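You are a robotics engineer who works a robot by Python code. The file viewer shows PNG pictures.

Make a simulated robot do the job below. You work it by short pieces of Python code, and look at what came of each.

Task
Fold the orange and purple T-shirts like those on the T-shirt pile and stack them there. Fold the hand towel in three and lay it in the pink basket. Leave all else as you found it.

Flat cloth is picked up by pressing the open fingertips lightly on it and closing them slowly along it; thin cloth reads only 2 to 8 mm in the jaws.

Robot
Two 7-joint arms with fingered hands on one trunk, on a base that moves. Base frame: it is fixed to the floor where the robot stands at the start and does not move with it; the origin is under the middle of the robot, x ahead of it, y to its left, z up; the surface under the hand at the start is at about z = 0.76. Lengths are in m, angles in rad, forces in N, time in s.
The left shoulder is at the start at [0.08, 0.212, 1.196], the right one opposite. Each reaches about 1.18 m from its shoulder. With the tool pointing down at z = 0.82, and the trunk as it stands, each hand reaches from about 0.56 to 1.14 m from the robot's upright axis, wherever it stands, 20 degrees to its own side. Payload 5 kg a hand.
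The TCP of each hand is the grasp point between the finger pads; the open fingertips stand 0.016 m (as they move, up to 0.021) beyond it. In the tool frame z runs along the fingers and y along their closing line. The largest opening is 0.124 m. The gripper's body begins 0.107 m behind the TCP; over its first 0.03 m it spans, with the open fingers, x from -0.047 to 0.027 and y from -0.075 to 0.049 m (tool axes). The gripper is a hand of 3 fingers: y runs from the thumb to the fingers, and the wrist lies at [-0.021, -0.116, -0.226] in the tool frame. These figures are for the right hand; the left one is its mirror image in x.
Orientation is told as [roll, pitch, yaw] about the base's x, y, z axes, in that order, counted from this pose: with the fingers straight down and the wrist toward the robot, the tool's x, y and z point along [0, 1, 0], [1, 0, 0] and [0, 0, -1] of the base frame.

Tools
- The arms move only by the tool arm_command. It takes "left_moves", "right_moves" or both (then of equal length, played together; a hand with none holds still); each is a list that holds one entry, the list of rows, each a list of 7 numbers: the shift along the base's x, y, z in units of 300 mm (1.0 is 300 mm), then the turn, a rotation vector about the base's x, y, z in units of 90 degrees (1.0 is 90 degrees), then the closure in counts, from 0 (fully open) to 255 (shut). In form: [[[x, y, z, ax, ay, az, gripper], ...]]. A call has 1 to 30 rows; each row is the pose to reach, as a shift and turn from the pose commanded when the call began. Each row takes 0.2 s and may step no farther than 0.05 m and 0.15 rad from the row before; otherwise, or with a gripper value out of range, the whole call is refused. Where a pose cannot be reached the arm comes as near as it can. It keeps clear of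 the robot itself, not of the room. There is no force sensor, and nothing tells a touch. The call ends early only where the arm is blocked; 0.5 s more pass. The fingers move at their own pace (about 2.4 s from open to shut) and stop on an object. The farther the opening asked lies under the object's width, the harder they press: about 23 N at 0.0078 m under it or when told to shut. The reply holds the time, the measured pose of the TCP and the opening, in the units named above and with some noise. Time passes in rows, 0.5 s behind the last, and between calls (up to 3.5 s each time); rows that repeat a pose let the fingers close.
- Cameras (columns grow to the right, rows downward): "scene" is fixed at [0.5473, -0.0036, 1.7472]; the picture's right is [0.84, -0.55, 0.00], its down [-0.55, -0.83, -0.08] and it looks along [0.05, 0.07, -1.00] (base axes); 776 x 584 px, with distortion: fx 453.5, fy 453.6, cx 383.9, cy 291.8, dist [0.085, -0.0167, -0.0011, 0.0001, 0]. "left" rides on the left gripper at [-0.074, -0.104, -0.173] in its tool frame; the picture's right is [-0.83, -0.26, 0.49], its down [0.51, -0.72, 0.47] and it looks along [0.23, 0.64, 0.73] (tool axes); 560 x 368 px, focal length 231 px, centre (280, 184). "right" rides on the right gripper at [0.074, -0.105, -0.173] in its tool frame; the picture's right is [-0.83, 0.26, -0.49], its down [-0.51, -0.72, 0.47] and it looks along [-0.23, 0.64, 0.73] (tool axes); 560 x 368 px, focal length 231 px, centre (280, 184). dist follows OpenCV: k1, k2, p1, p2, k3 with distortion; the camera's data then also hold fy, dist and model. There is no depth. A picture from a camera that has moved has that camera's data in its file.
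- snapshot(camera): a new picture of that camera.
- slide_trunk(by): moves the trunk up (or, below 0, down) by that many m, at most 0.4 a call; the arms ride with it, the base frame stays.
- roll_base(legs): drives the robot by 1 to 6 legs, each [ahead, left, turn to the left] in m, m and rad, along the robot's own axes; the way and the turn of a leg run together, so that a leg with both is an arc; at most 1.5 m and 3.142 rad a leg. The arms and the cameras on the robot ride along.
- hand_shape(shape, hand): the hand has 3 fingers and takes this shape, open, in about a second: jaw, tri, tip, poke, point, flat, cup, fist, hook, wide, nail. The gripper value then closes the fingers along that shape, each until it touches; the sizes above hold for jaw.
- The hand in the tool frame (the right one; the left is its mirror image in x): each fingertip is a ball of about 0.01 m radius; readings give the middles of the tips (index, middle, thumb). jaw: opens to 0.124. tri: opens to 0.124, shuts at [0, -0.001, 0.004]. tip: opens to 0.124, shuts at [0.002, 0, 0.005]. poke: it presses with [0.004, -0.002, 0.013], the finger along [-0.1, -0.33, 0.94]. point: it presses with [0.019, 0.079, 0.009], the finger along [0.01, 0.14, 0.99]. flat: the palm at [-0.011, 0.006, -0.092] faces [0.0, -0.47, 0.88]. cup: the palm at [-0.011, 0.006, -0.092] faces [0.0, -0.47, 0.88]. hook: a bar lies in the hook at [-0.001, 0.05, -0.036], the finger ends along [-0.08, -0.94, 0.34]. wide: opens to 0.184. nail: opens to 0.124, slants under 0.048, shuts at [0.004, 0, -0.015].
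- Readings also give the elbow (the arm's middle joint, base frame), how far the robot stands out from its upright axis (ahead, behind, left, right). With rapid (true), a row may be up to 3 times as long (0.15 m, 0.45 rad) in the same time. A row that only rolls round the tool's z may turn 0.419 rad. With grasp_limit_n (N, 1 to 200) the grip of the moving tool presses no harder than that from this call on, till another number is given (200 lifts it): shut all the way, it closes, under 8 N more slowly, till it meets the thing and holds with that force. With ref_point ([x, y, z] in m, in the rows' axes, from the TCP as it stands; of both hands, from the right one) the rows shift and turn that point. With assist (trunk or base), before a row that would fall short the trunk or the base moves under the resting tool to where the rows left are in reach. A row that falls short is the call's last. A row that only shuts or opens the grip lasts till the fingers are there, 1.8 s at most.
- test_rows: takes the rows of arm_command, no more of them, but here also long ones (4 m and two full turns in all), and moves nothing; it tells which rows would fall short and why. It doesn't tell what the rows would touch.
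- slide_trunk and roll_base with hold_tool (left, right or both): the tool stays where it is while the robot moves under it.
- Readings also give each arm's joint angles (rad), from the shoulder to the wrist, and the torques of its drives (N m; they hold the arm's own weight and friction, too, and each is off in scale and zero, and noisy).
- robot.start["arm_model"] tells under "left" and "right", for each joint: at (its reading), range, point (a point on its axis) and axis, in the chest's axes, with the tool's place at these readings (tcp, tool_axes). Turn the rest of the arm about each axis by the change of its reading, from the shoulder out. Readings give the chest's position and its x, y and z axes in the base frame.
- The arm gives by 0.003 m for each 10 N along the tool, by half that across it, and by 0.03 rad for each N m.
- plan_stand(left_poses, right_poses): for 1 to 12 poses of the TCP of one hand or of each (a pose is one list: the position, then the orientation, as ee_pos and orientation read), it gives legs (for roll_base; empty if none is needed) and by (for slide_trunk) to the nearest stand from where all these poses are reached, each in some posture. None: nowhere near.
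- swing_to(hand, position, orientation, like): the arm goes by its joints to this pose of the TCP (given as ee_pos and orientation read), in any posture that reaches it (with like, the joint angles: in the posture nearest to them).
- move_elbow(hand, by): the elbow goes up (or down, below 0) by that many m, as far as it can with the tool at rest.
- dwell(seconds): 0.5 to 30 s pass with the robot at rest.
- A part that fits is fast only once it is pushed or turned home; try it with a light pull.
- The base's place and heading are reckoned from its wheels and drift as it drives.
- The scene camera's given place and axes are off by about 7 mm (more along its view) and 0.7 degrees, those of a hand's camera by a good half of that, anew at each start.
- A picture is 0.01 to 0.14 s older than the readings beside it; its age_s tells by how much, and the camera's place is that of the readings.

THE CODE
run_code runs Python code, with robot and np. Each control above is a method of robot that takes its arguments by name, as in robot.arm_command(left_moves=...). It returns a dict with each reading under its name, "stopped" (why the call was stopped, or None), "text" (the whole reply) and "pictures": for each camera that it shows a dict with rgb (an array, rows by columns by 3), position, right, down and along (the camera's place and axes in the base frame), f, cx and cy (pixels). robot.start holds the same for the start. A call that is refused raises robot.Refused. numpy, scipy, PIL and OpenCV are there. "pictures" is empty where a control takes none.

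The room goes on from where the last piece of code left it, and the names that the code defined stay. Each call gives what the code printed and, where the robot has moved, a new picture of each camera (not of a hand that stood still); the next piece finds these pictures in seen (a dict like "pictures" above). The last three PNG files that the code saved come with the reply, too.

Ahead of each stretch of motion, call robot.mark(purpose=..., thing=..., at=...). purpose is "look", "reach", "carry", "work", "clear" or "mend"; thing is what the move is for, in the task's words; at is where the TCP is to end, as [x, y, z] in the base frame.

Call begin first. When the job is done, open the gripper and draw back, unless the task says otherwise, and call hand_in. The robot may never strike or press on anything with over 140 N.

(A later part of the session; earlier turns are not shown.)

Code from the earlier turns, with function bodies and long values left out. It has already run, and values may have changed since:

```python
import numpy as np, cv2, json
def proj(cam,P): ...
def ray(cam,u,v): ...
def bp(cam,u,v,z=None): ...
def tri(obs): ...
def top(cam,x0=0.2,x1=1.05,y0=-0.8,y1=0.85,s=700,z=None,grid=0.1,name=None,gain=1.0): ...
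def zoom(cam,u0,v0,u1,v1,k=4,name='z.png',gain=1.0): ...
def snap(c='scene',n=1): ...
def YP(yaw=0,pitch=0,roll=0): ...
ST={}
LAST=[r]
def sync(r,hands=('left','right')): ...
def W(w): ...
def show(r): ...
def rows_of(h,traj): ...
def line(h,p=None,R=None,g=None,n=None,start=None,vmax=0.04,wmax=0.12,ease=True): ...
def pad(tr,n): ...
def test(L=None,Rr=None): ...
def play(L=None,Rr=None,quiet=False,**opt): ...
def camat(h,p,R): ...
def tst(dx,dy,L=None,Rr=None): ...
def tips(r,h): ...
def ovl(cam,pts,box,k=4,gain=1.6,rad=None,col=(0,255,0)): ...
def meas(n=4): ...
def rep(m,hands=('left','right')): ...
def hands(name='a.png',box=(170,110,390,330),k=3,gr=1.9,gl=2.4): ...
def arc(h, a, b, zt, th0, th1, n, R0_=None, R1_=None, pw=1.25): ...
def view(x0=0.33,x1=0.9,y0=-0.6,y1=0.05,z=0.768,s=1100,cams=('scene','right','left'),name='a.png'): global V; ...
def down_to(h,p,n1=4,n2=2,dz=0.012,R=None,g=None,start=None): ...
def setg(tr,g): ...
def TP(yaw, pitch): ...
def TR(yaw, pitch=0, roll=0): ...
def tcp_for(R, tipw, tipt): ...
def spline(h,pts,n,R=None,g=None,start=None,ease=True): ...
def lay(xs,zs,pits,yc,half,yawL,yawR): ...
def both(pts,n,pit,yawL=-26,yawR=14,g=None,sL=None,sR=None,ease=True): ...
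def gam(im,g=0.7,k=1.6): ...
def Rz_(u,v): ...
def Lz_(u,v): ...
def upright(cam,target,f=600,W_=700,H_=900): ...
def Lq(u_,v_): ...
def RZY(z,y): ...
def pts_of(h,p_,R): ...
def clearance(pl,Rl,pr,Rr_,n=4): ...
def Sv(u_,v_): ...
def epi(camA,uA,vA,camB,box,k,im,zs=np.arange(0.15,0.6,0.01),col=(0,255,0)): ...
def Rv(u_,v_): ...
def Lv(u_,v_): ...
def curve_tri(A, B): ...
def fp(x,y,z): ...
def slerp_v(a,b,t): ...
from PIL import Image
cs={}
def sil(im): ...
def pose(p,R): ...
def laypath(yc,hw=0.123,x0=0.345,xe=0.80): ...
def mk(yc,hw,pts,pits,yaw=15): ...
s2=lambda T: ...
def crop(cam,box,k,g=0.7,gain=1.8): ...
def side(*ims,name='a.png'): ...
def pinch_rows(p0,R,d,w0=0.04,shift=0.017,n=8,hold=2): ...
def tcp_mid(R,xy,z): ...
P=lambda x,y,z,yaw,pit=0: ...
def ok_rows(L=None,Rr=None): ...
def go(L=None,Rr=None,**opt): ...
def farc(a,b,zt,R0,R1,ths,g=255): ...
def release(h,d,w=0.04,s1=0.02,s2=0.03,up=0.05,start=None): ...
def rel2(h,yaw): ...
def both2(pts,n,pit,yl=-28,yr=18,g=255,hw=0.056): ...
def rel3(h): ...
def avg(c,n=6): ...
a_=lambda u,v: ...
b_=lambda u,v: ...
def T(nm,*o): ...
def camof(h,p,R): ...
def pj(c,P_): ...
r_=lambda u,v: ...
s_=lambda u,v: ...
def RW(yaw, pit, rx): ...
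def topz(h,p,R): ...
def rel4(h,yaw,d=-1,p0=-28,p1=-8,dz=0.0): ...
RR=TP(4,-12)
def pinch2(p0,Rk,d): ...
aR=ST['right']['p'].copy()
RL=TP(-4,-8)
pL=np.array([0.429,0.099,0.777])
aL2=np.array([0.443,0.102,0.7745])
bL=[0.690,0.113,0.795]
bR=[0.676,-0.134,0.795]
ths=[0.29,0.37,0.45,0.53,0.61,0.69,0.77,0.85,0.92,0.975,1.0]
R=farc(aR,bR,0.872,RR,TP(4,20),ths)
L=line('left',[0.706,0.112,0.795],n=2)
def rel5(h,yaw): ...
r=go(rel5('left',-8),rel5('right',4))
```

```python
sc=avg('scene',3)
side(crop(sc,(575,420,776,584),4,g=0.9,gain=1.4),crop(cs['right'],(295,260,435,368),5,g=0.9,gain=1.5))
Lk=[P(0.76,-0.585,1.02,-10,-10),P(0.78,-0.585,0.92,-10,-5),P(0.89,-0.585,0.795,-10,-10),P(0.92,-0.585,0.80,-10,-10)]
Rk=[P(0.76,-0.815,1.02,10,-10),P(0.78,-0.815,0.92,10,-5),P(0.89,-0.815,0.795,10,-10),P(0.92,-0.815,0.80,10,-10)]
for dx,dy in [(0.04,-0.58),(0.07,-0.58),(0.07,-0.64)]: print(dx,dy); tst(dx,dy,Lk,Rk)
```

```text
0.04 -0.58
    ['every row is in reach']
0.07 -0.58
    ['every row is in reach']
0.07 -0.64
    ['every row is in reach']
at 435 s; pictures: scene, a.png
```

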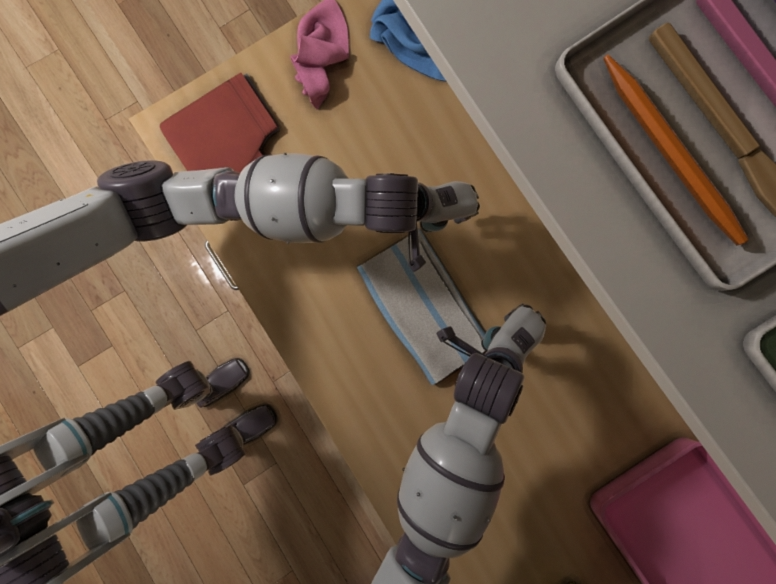

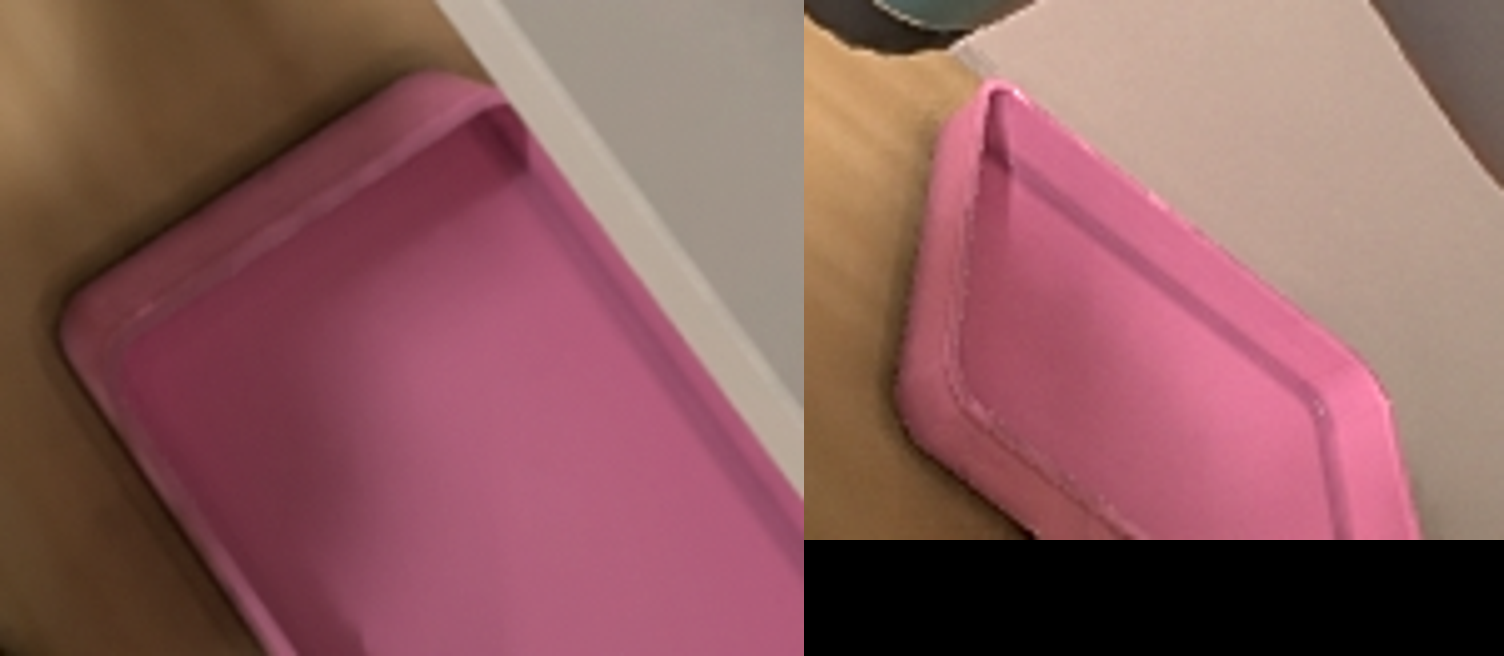

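```python
c0=cs['right']; q=lambda u,v:(c0,295+(u-804)/5,260+v/5); s4=lambda u,v:(sc,575+u/4,420+v/4)
T('rim near-left inner',s4(128,358),q(968,392)); T('rim far-left inner',s4(500,106),q(997,92))
for z in (0.815,0.825): print(z,[np.round(bp(*o,z)[:2],3) for o in (s4(200,295),s4(430,145),s4(190,490),s4(295,650),q(1150,200),q(1370,375),q(1410,490),q(1100,510))])
print('floor',[np.round(bp(*o,0.768)[:2],3) for o in (s4(540,200),s4(790,560),q(1100,245),q(1305,405),q(1330,520))])
print('outer base',[np.round(bp(*o,0.762)[:2],3) for o in (s4(110,262),s4(370,95),s4(80,385),s4(255,640))])
```

```text
rim near-left inner [ 0.719 -0.53   0.813] [0.0039, 0.0039]
rim far-left inner [ 0.928 -0.514  0.834] [0.0015, 0.0015]
0.815 [array([ 0.764, -0.519]), array([ 0.897, -0.52 ]), array([ 0.707, -0.587]), array([ 0.705, -0.667]), array([ 0.965, -0.678]), array([ 0.964, -0.895]), array([ 0.888, -0.912]), array([ 0.709, -0.631])]
0.825 [array([ 0.762, -0.514]), array([ 0.893, -0.515]), array([ 0.705, -0.58 ]), array([ 0.704, -0.66 ]), array([ 0.952, -0.669]), array([ 0.951, -0.881]), array([ 0.877, -0.898]), array([ 0.701, -0.622])]
floor [array([ 0.943, -0.595]), array([ 0.937, -0.787]), array([ 0.943, -0.671]), array([ 0.945, -0.874]), array([ 0.865, -0.881])]
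outer base [array([ 0.749, -0.513]), array([ 0.907, -0.515]), array([ 0.7  , -0.552]), array([ 0.701, -0.691])]
at 435 s; pictures: none, as the robot has not moved
```

```python
robot.mark(purpose='reach',thing='hand towel',at=[0.70,-0.007,0.777])
RL=TP(-8,0); RR=TP(4,0)
pL=np.array([0.718,0.102,0.777]); pR=np.array([0.711,-0.116,0.777])
L=spline('left',[[0.735,0.105,0.825],pL+[0.001,0,0.022]],5,R=RL,g=W(0.042))+[(pL+[0,0,0.008],RL,W(0.042)),(pL,RL,W(0.042))]+pinch_rows(pL,RL,[-1,0],w0=0.042,hold=3)
R=spline('right',[[0.722,-0.121,0.823],pR+[0.001,0,0.022]],5,R=RR,g=W(0.042))+[(pR+[0,0,0.008],RR,W(0.042)),(pR,RR,W(0.042))]+pinch_rows(pR,RR,[-1,0],w0=0.042,hold=3)
r=go(L,R)
robot.mark(purpose='carry',thing='hand towel',at=[0.88,-0.703,0.80])
aL=ST['left']['p'].copy(); aR=ST['right']['p'].copy()
L=spline('left',[aL+[-0.003,0,0.025],aL+[-0.012,0,0.06]],5); R=spline('right',[aR+[-0.003,0,0.025],aR+[-0.012,0,0.06]],5)
r=go(L,R)
side(crop(snap('left'),(200,20,560,368),2,g=0.9,gain=1.8),crop(snap('right'),(0,20,360,368),2,g=0.9,gain=1.3))
```

```text
t 439.1 stopped None
  left [0.7007 0.1034 0.7827] [-0.2  0.1 -7.9] w 0.0001 cmd [0.701 0.102 0.777] q [1.031, 0.38, -0.764, 1.662, 0.316, -1.319, 0.637] elb [0.2676, 0.4263, 0.9126]
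  right [ 0.6938 -0.1158  0.7826] [ 0.3 -0.2  4. ] w 0.0003 cmd [ 0.694 -0.116  0.777] q [1.018, 0.625, -0.759, 1.723, 0.459, -1.22, 0.67] elb [0.2277, -0.4078, 0.9528]
t 440.7 stopped None
  left [0.6874 0.1014 0.8364] [-0.1 -0.1 -7.9] w 0.0001 cmd [0.689 0.102 0.837] q [1.061, 0.389, -0.737, 1.761, 0.342, -1.435, 0.642] elb [0.2751, 0.4315, 0.9222]
  right [ 0.6836 -0.1167  0.8356] [ 0.2 -0.1  4. ] w 0.0002 cmd [ 0.682 -0.116  0.837] q [1.054, 0.66, -0.742, 1.822, 0.503, -1.321, 0.689] elb [0.233, -0.4216, 0.9668]
at 441 s; pictures: scene, right, left, a.png
```

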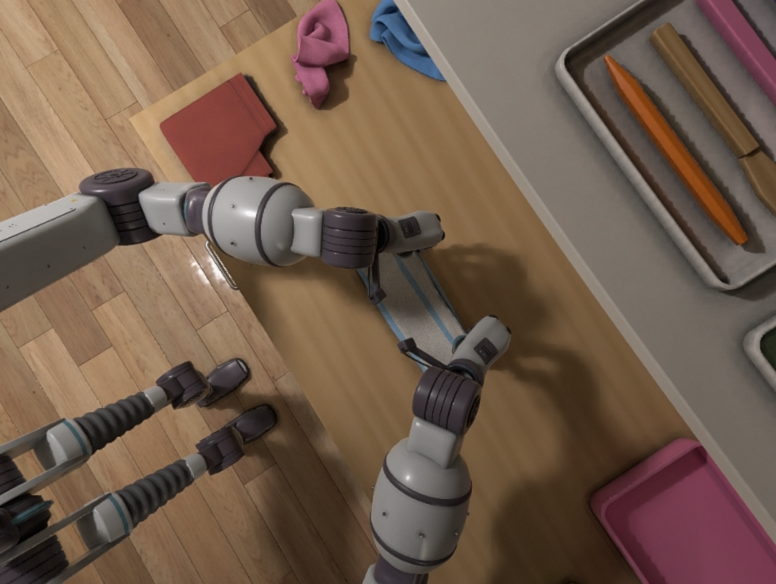

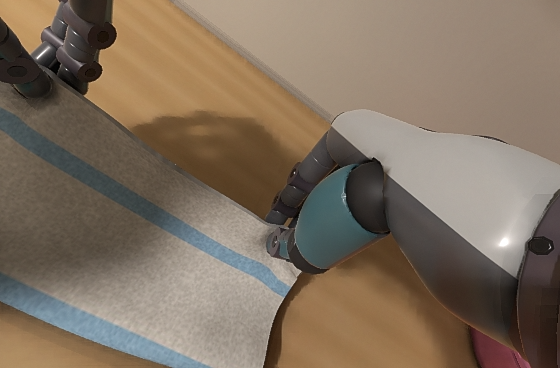

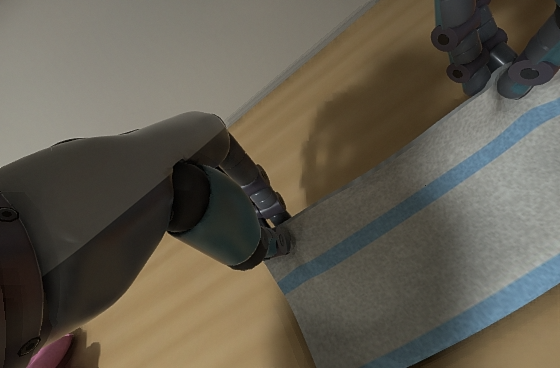

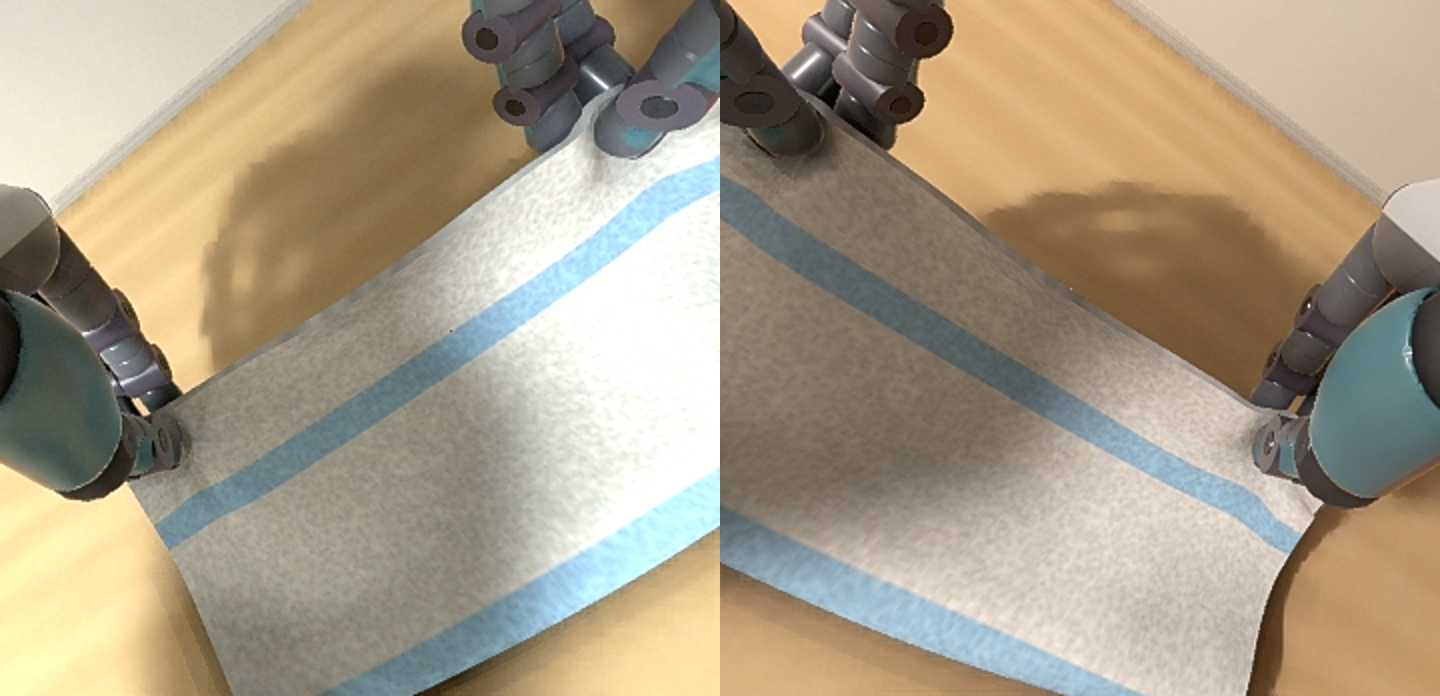

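```python
sc=avg('scene',4)
pts=[[0.73,y,0.77] for y in (0.1,0.05,0,-0.05,-0.1)]+[[0.688,y,0.845] for y in (0.05,0,-0.05)]
Image.fromarray(np.array(ovl(sc,pts,(340,200,530,400),k=5,gain=1.2))).save('a.png')
```

```text
at 441 s; pictures: a.png
```

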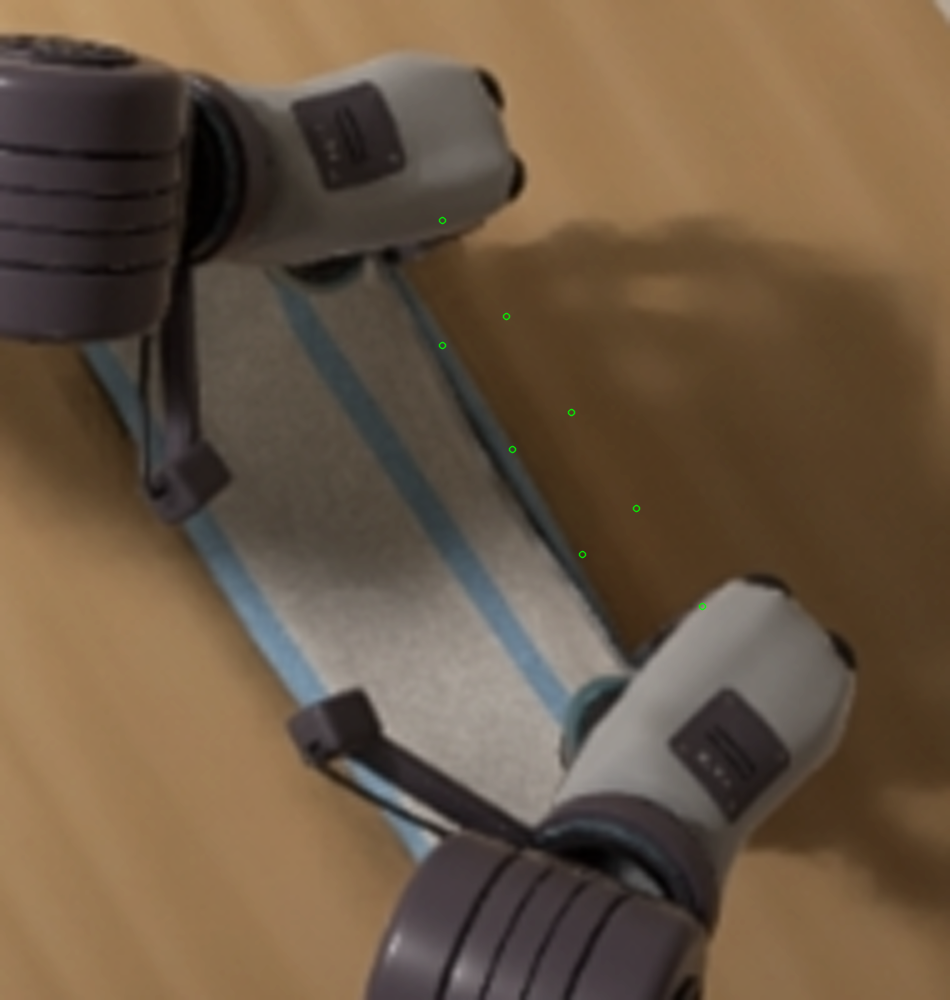

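```python
L=spline('left',[[0.68,0.102,0.90],[0.69,0.101,0.96],[0.71,0.10,1.015]],8,R=TP(-8,-8)); R=spline('right',[[0.675,-0.116,0.90],[0.688,-0.117,0.96],[0.71,-0.118,1.015]],8,R=TP(6,-8))
r=go(L,R)
cl=snap('left'); cr=snap('right'); sc=snap('scene')
side(crop(cl,(200,20,560,368),2,g=0.9,gain=1.8),crop(cr,(0,20,360,368),2,g=0.9,gain=1.3))
```

```text
t 442.9 stopped None
  left [0.7091 0.0996 1.0143] [-0.1 -7.9 -7.9] w 0.0001 cmd [0.71  0.1   1.015] q [1.237, 0.382, -0.675, 1.885, 0.389, -1.597, 0.644] elb [0.333, 0.4328, 0.9801]
  right [ 0.7102 -0.1185  1.013 ] [-0.2 -7.8  6.1] w 0.0002 cmd [ 0.71  -0.118  1.015] q [1.239, 0.674, -0.663, 1.92, 0.599, -1.454, 0.644] elb [0.2815, -0.4291, 1.0268]
at 443 s; pictures: scene, right, left, a.png
```

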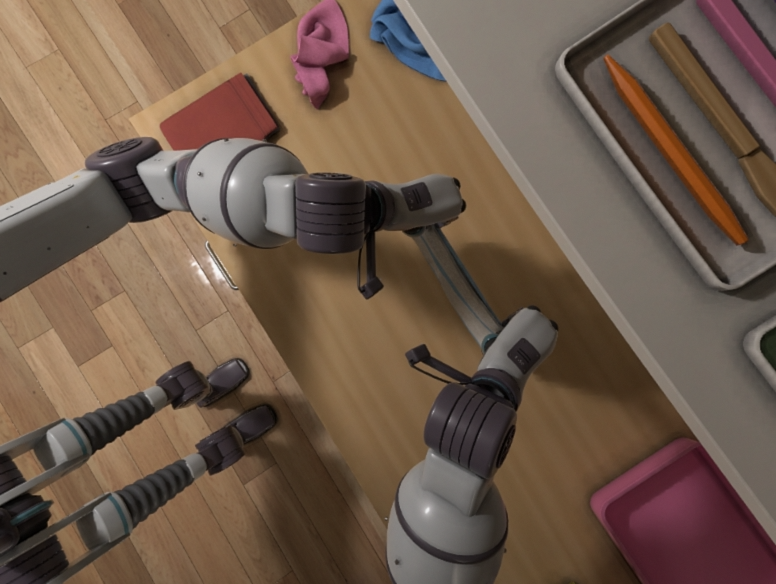

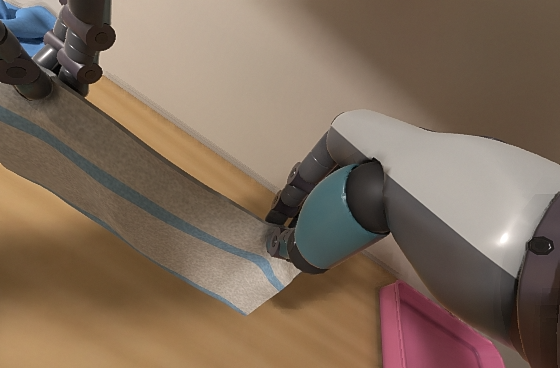

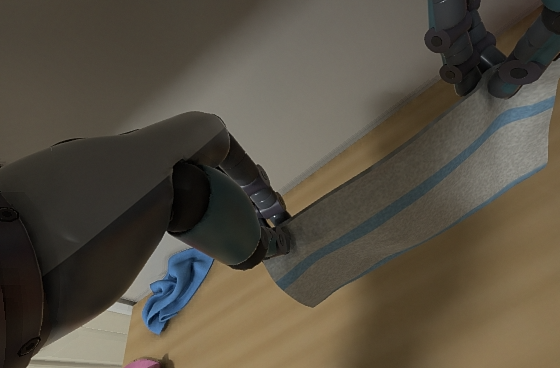

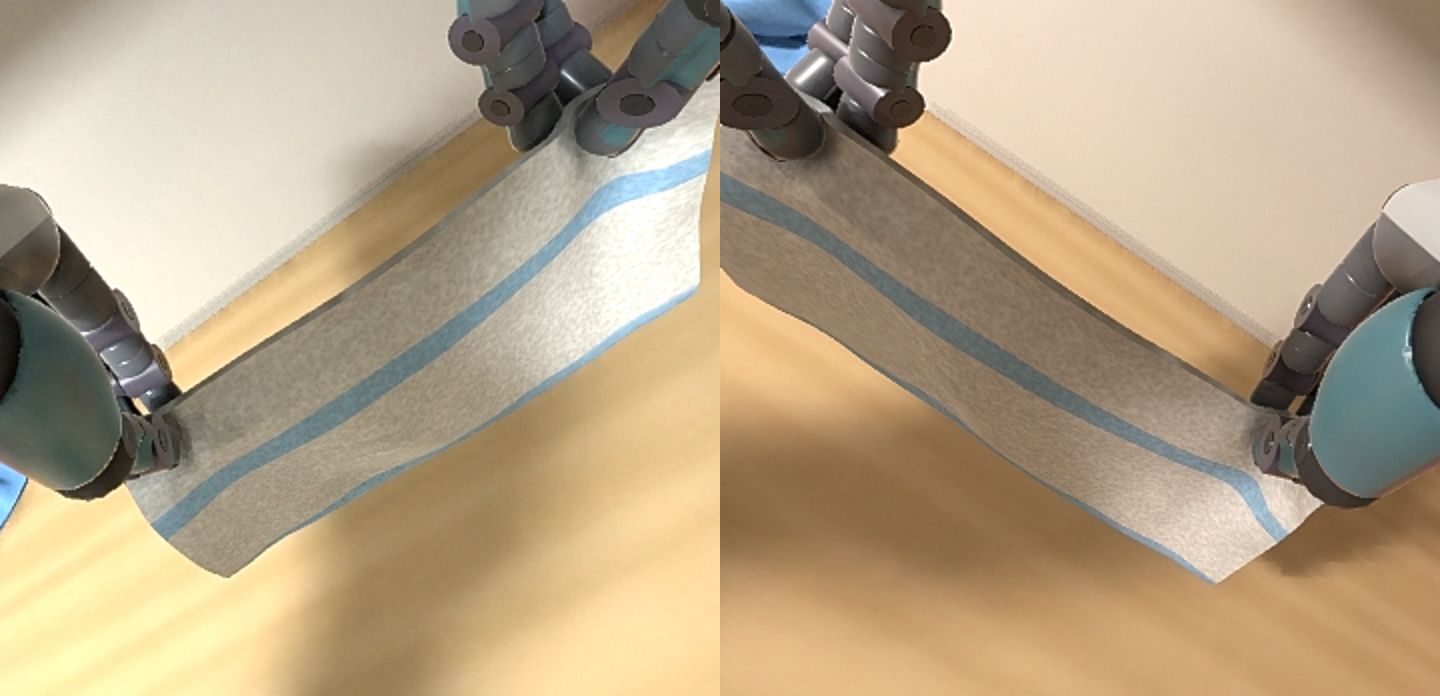

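```python
c=camof('left',[0.42,0.22,1.105],RW(-95,-25,0))
def rayc(c,u,v):
    d=c['along']+c['right']*(u-280)/231+c['down']*(v-184)/231; return d/np.linalg.norm(d)
def floorpt(c,u,v,z=0):
    d=rayc(c,u,v); return c['position']+d*(z-c['position'][2])/d[2]
for foot,tp in [((503,131),(486,22)),((446,118),(436,70))]:
    F=floorpt(c,*foot); d=rayc(c,*tp); t=np.linalg.norm(F[:2]-c['position'][:2])/np.linalg.norm(d[:2]); print(np.round(F,2),np.round(c['position']+d*t,2))
for z in (0.6,0.75): print(z,[np.round(floorpt(c,u,v,z),2) for u,v in [(490,17),(308,136),(300,125),(440,25)]])
print('table leg',np.round(floorpt(c,360,217),2))
print(LAST[0]['stands out'],LAST[0]['robot x, y, heading'])
```

```text
[-0.87 -1.05  0.  ] [-0.89 -1.04  0.73]
[-0.89 -1.6   0.  ] [-0.92 -1.58  0.45]
0.6 [array([-1.31, -1.47,  0.6 ]), array([ 0.24, -1.58,  0.6 ]), array([ 0.22, -2.05,  0.6 ]), array([-1.45, -2.14,  0.6 ])]
0.75 [array([-0.91, -1.02,  0.75]), array([ 0.27, -1.1 ,  0.75]), array([ 0.25, -1.46,  0.75]), array([-1.01, -1.52,  0.75])]
table leg [ 0.26 -1.04  0.  ]
[0.846, 0.26, 0.458, 0.588] [-0.0788, 0.0631, -0.006]
at 443 s; pictures: none, as the robot has not moved
```

```python
r=robot.roll_base(legs=[[0.05,-0.61,0]]); sync(r); LAST[0]=r; ST['left']['g']=255; ST['right']['g']=255
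print(r['stopped'],r['robot x, y, heading'],r['left_ee_pos'],r['right_ee_pos'],r['right_elbow'])
yb=-0.703; hw=0.109
L=line('left',[0.775,yb+hw,1.0],R=TP(-8,-5),n=5); R=line('right',[0.775,yb-hw,1.0],R=TP(8,-5),n=5)
r=go(L,R)
cl=snap('left'); cr=snap('right'); sc=snap('scene')
side(crop(cl,(200,20,560,368),2,g=0.9,gain=1.8),crop(cr,(0,20,360,368),2,g=0.9,gain=1.3))
```

```text
None [-0.0306, -0.5514, -0.006] [0.7565, -0.5135, 1.015] [0.7569, -0.7324, 1.0148] [0.3285, -1.0463, 1.0258]
t 452.9 stopped None
  left [ 0.7742 -0.5948  1.001 ] [ 0.  -5.  -7.8] w 0.0001 cmd [ 0.775 -0.594  1.   ] q [1.295, 0.232, -0.742, 1.733, 0.333, -1.614, 0.668] elb [0.4107, -0.2586, 0.9874]
  right [ 0.7747 -0.8113  0.9969] [-0.1 -5.2  7.8] w 0.0002 cmd [ 0.775 -0.812  1.   ] q [1.215, 0.759, -0.6, 1.817, 0.735, -1.363, 0.489] elb [0.3074, -1.0781, 1.0394]
at 453 s; pictures: scene, right, left, a.png
```

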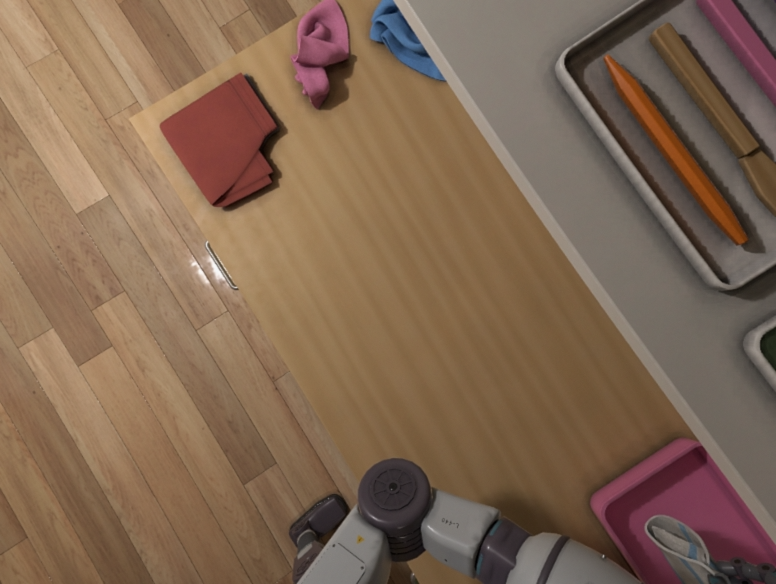

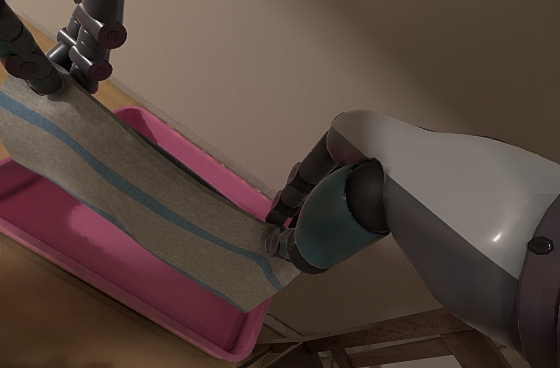

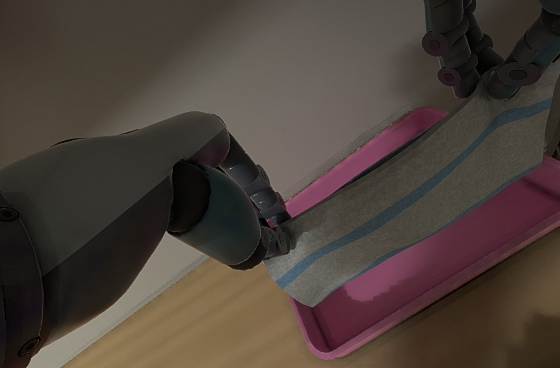

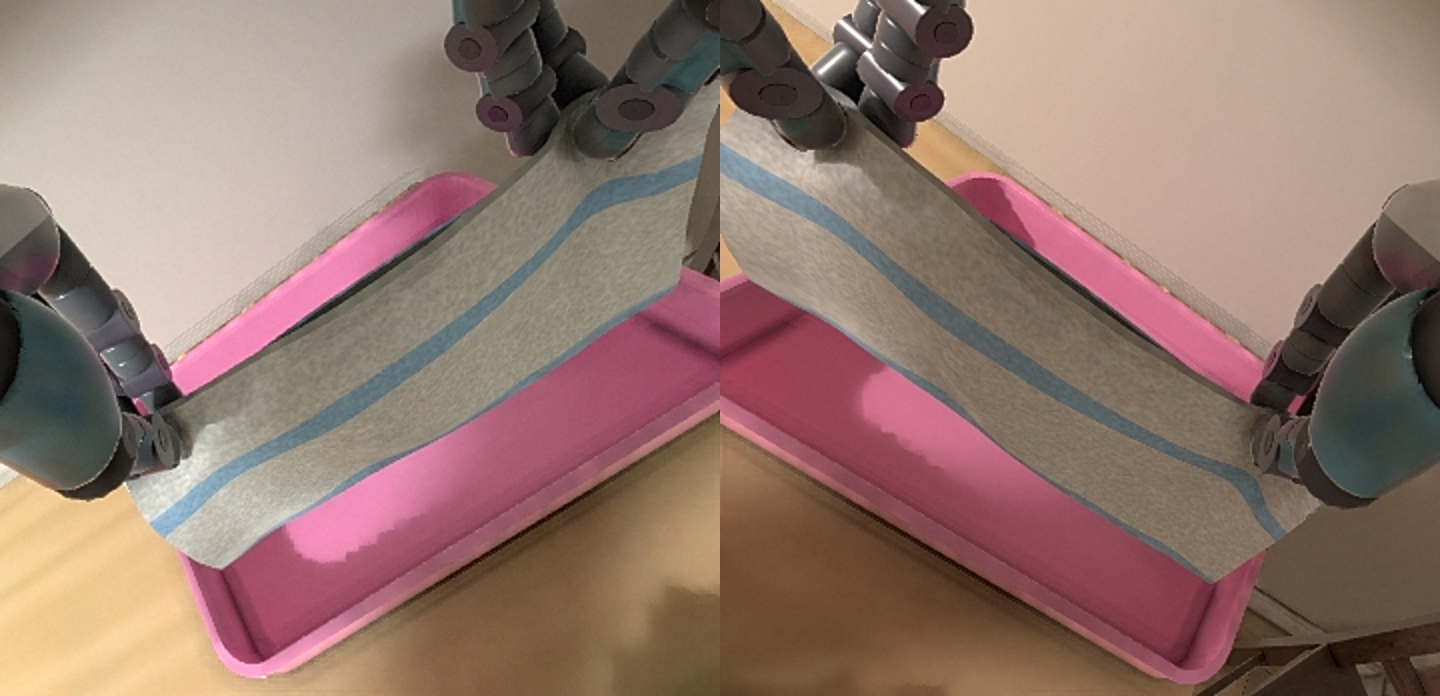

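```python
T('low L',(cl,311,305),(cr,11,158)); T('low R',(cl,539,164),(cr,247,312))
print('near inner rim',[np.round(bp(cl,u,v,0.825)[:2],3) for u,v in [(336,348),(450,274),(555,214)]],[np.round(bp(cr,u,v,0.825)[:2],3) for u,v in [(228,351),(110,283),(5,222)]])
print('far inner rim',[np.round(bp(cl,u,v,0.825)[:2],3) for u,v in [(300,196),(410,117)]],[np.round(bp(cr,u,v,0.825)[:2],3) for u,v in [(145,115),(260,196)]])
print('left rim',[np.round(bp(cl,u,v,0.825)[:2],3) for u,v in [(296,305),(310,340)]],[np.round(bp(cr,u,v,0.825)[:2],3) for u,v in [(5,163),(120,113)]])
print('right rim',[np.round(bp(cr,u,v,0.825)[:2],3) for u,v in [(263,305),(250,345)]],[np.round(bp(cl,u,v,0.825)[:2],3) for u,v in [(445,116),(550,164)]])
print('floor edge',[np.round(bp(cl,u,v,0.768)[:2],3) for u,v in [(315,315),(330,342),(525,180)]],[np.round(bp(cr,u,v,0.768)[:2],3) for u,v in [(244,318),(235,350),(20,188)]])
crop(sc,(620,480,776,584),7,g=0.9,gain=1.5).save('a.png')
```

```text
low L [ 0.742 -0.562  0.89 ] [0.0029, 0.0029]
low R [ 0.748 -0.855  0.863] [0.001, 0.001]
near inner rim [array([ 0.71 , -0.548]), array([ 0.714, -0.712]), array([ 0.71 , -0.837])] [array([ 0.71 , -0.865]), array([ 0.707, -0.704]), array([ 0.705, -0.581])]
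far inner rim [array([ 0.95, -0.61]), array([ 0.947, -0.857])] [array([ 0.941, -0.546]), array([ 0.948, -0.798])]
left rim [array([ 0.78 , -0.519]), array([ 0.732, -0.519])] [array([ 0.753, -0.52 ]), array([ 0.912, -0.523])]
right rim [array([ 0.779, -0.886]), array([ 0.728, -0.89 ])] [array([ 0.903, -0.887]), array([ 0.755, -0.887])]
floor edge [array([ 0.773, -0.521]), array([ 0.731, -0.526]), array([ 0.773, -0.889])] [array([ 0.768, -0.887]), array([ 0.726, -0.893]), array([ 0.755, -0.522])]
at 453 s; pictures: a.png
```

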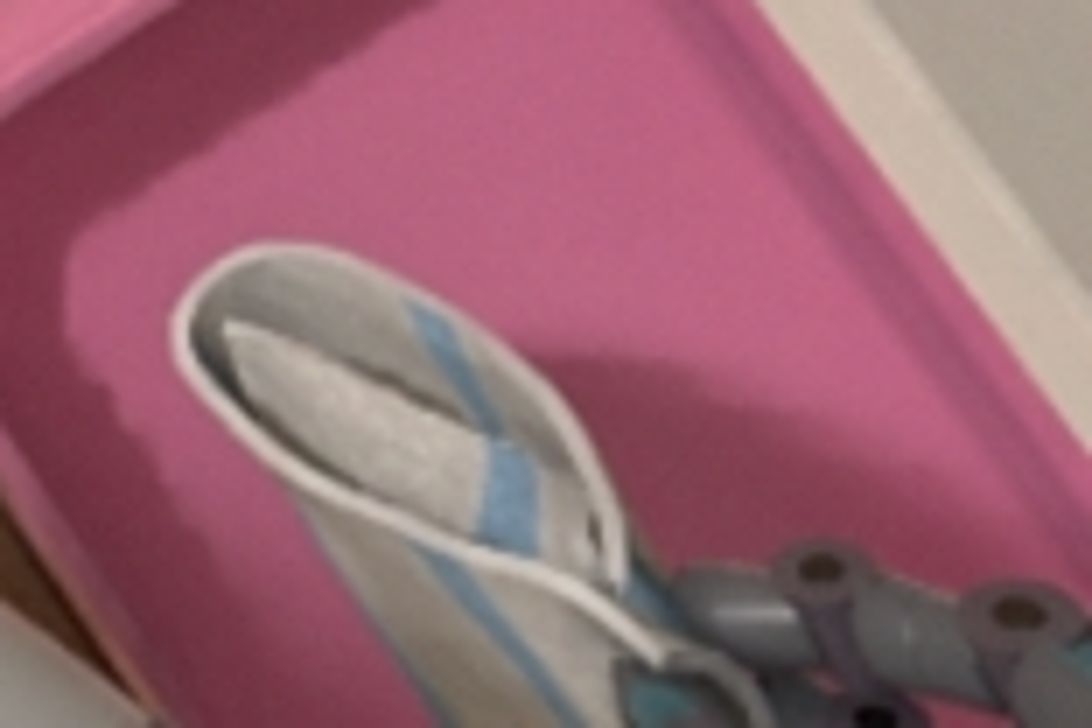

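```python
yb=-0.702
pts=[(0.772,0.935),(0.795,0.893),(0.832,0.845),(0.858,0.812),(0.868,0.80)]
L=spline('left',[[x,yb+hw+0.001,z] for x,z in pts],13,R=TP(-8,-10)); R=spline('right',[[x,yb-hw-0.001,z] for x,z in pts],13,R=TP(8,-10))
r=go(L,R)
cl=snap('left'); cr=snap('right'); sc=snap('scene')
side(crop(cl,(200,20,560,368),2,g=0.9,gain=1.8),crop(cr,(0,20,360,368),2,g=0.9,gain=1.3))
```

```text
t 456.6 stopped None
  left [ 0.8676 -0.5926  0.8004] [  0.  -10.1  -8.1] w 0.0001 cmd [ 0.868 -0.592  0.8  ] q [1.185, 0.195, -0.815, 1.337, 0.178, -1.087, 0.661] elb [0.3781, -0.2713, 0.9444]
  right [ 0.8674 -0.8121  0.7998] [  0.1 -10.    8. ] w 0.0002 cmd [ 0.868 -0.812  0.8  ] q [1.108, 0.602, -0.677, 1.419, 0.564, -0.911, 0.379] elb [0.3042, -1.019, 0.973]
at 457 s; pictures: scene, right, left, a.png
```

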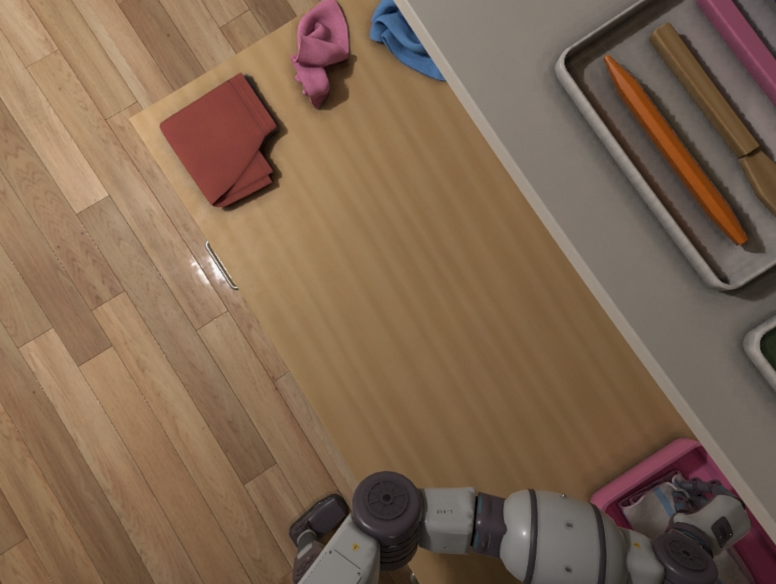

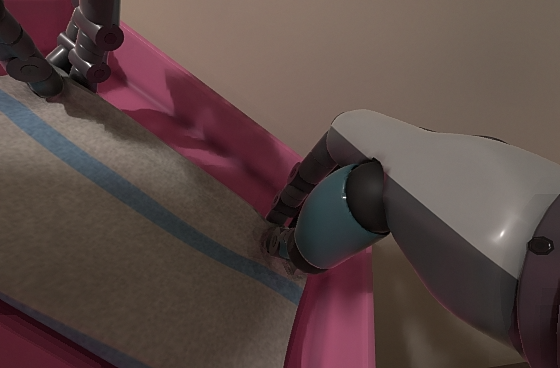

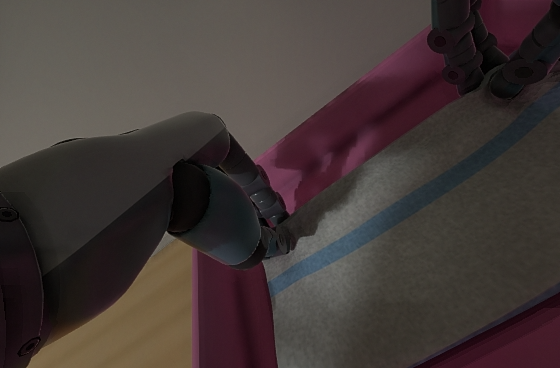

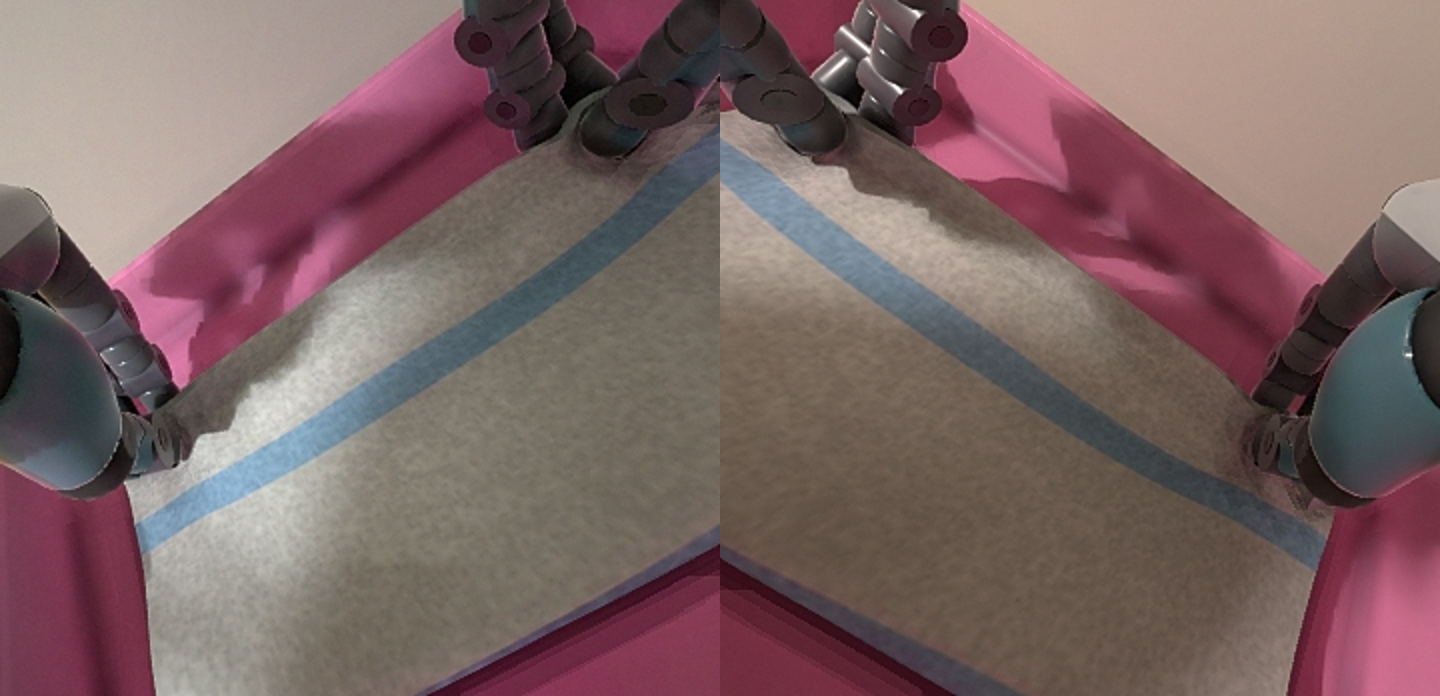

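```python
robot.mark(purpose='clear',thing='hand towel',at=[0.84,yb,0.97])
def rel6(h):
    p,Rk=ST[h]['p'].copy(),ST[h]['R']; g=W(0.03)
    T_=[(p+np.array([0.013,0,0.002])*a,Rk,255+(g-255)*a) for a in (0.33,0.67,1)]
    T_+=[(p+np.array(d),Rk,g) for d in [(0.019,0,0.004),(0.022,0,0.016),(0.022,0,0.04),(0.015,0,0.075),(0.0,0,0.11),(-0.02,0,0.14),(-0.035,0,0.155)]]
    return T_
r=go(rel6('left'),rel6('right'))
cl=avg('left',3); cr=avg('right',3); sc=avg('scene',3)
side(crop(cl,(200,60,560,368),2,g=0.9,gain=1.9),crop(cr,(0,60,360,368),2,g=0.9,gain=1.4))
crop(sc,(580,420,776,584),5,g=0.9,gain=1.5).save('b.png')
```

```text
t 459.1 stopped None
  left [ 0.833  -0.5912  0.9554] [  0.1 -10.3  -8.1] w 0.0293 cmd [ 0.833 -0.592  0.955] q [1.278, 0.239, -0.775, 1.6, 0.267, -1.389, 0.66] elb [0.4031, -0.251, 0.9774]
  right [ 0.8336 -0.8098  0.9523] [  0.1 -10.    7.9] w 0.0311 cmd [ 0.833 -0.812  0.955] q [1.197, 0.7, -0.63, 1.672, 0.648, -1.173, 0.445] elb [0.3154, -1.0554, 1.0195]
at 459 s; pictures: scene, right, left, a.png, b.png
```

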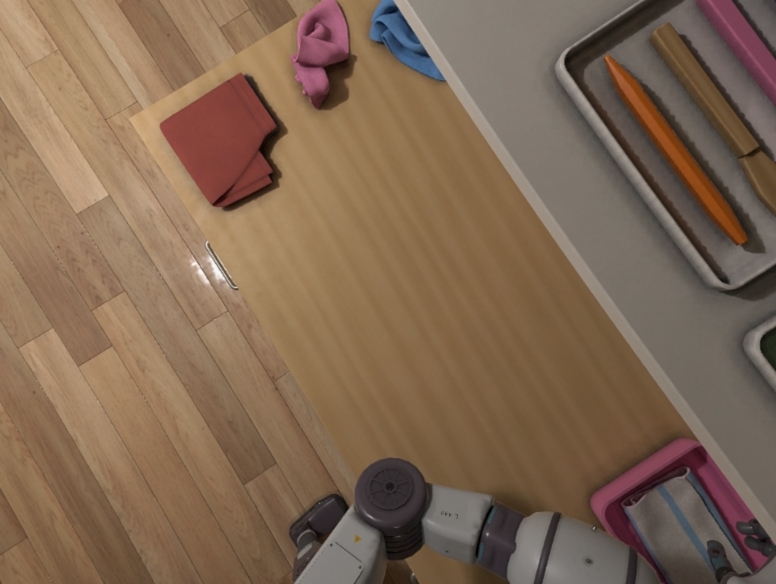

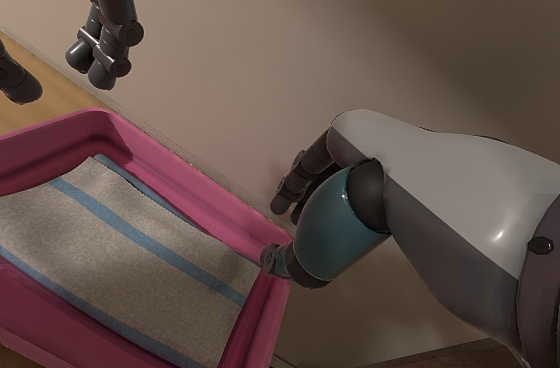

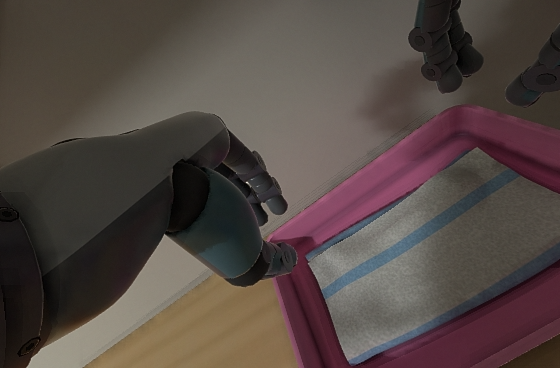

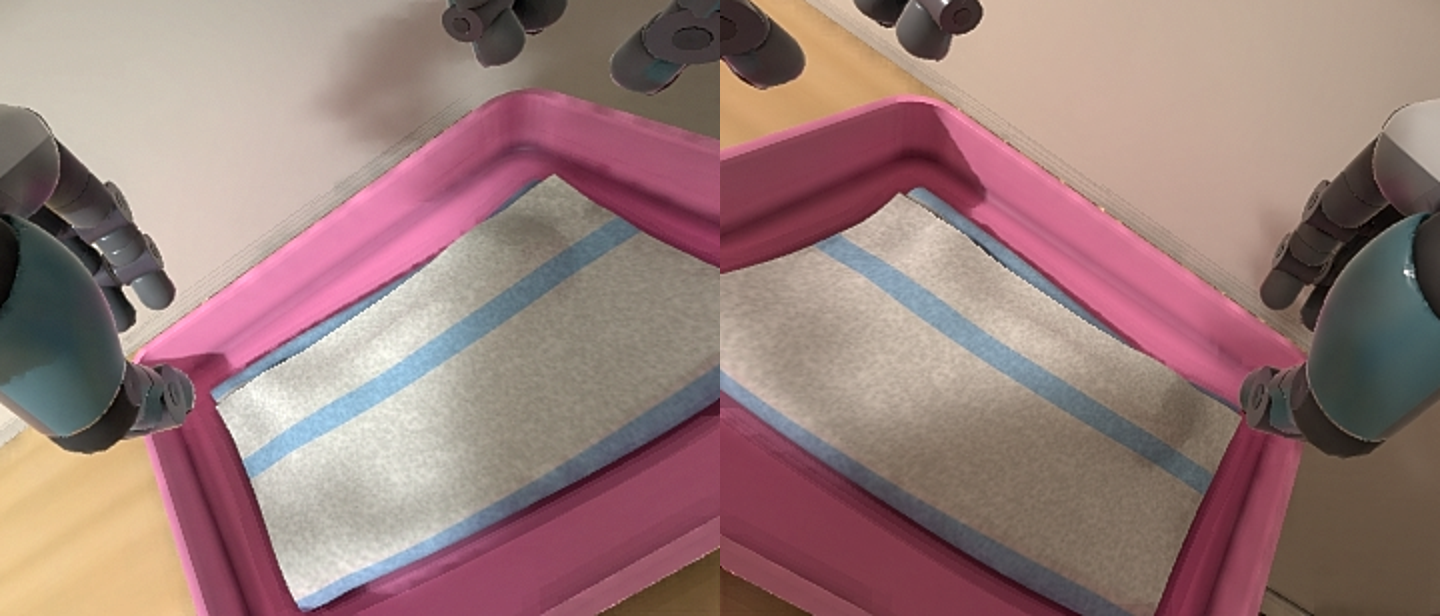

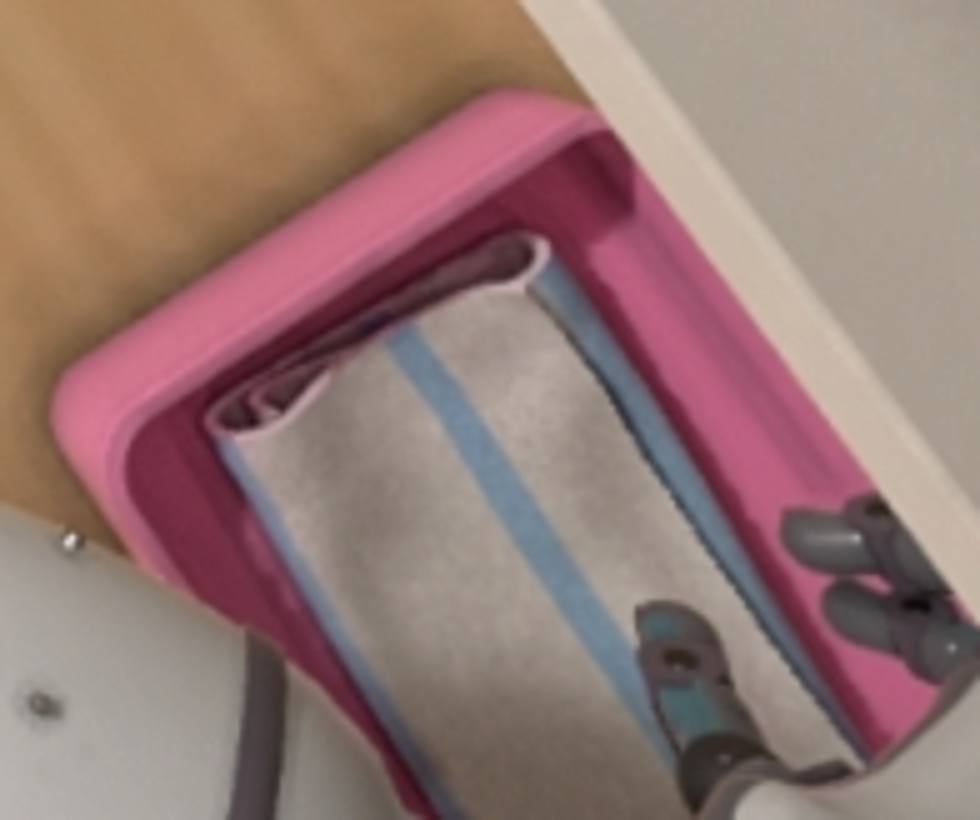

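```python
robot.mark(purpose='clear',thing='hand towel',at=[0.62,yb,1.06])
L=spline('left',[[0.74,-0.585,1.02],[0.62,-0.575,1.06]],10,R=TP(-10,-5),g=0); R=spline('right',[[0.74,-0.82,1.02],[0.62,-0.83,1.06]],10,R=TP(10,-5),g=0)
r=go(L,R)
cl=avg('left',4); cr=avg('right',4)
side(crop(cl,(250,100,560,368),3,g=0.8,gain=2.2),crop(cr,(0,100,310,368),3,g=0.8,gain=1.7))
```

```text
t 461.6 stopped None
  left [ 0.6201 -0.5755  1.0592] [ -0.1  -5.3 -10. ] w 0.0841 cmd [ 0.62  -0.575  1.06 ] q [1.243, 0.305, -0.726, 2.166, 0.394, -1.916, 0.773] elb [0.3899, -0.2188, 0.9748]
  right [ 0.6206 -0.8295  1.0589] [-0.1 -5.3 10.3] w 0.0881 cmd [ 0.62 -0.83  1.06] q [1.08, 1.019, -0.457, 2.222, 0.906, -1.452, 0.632] elb [0.2149, -1.1651, 1.0793]
at 462 s; pictures: scene, right, left, a.png
```

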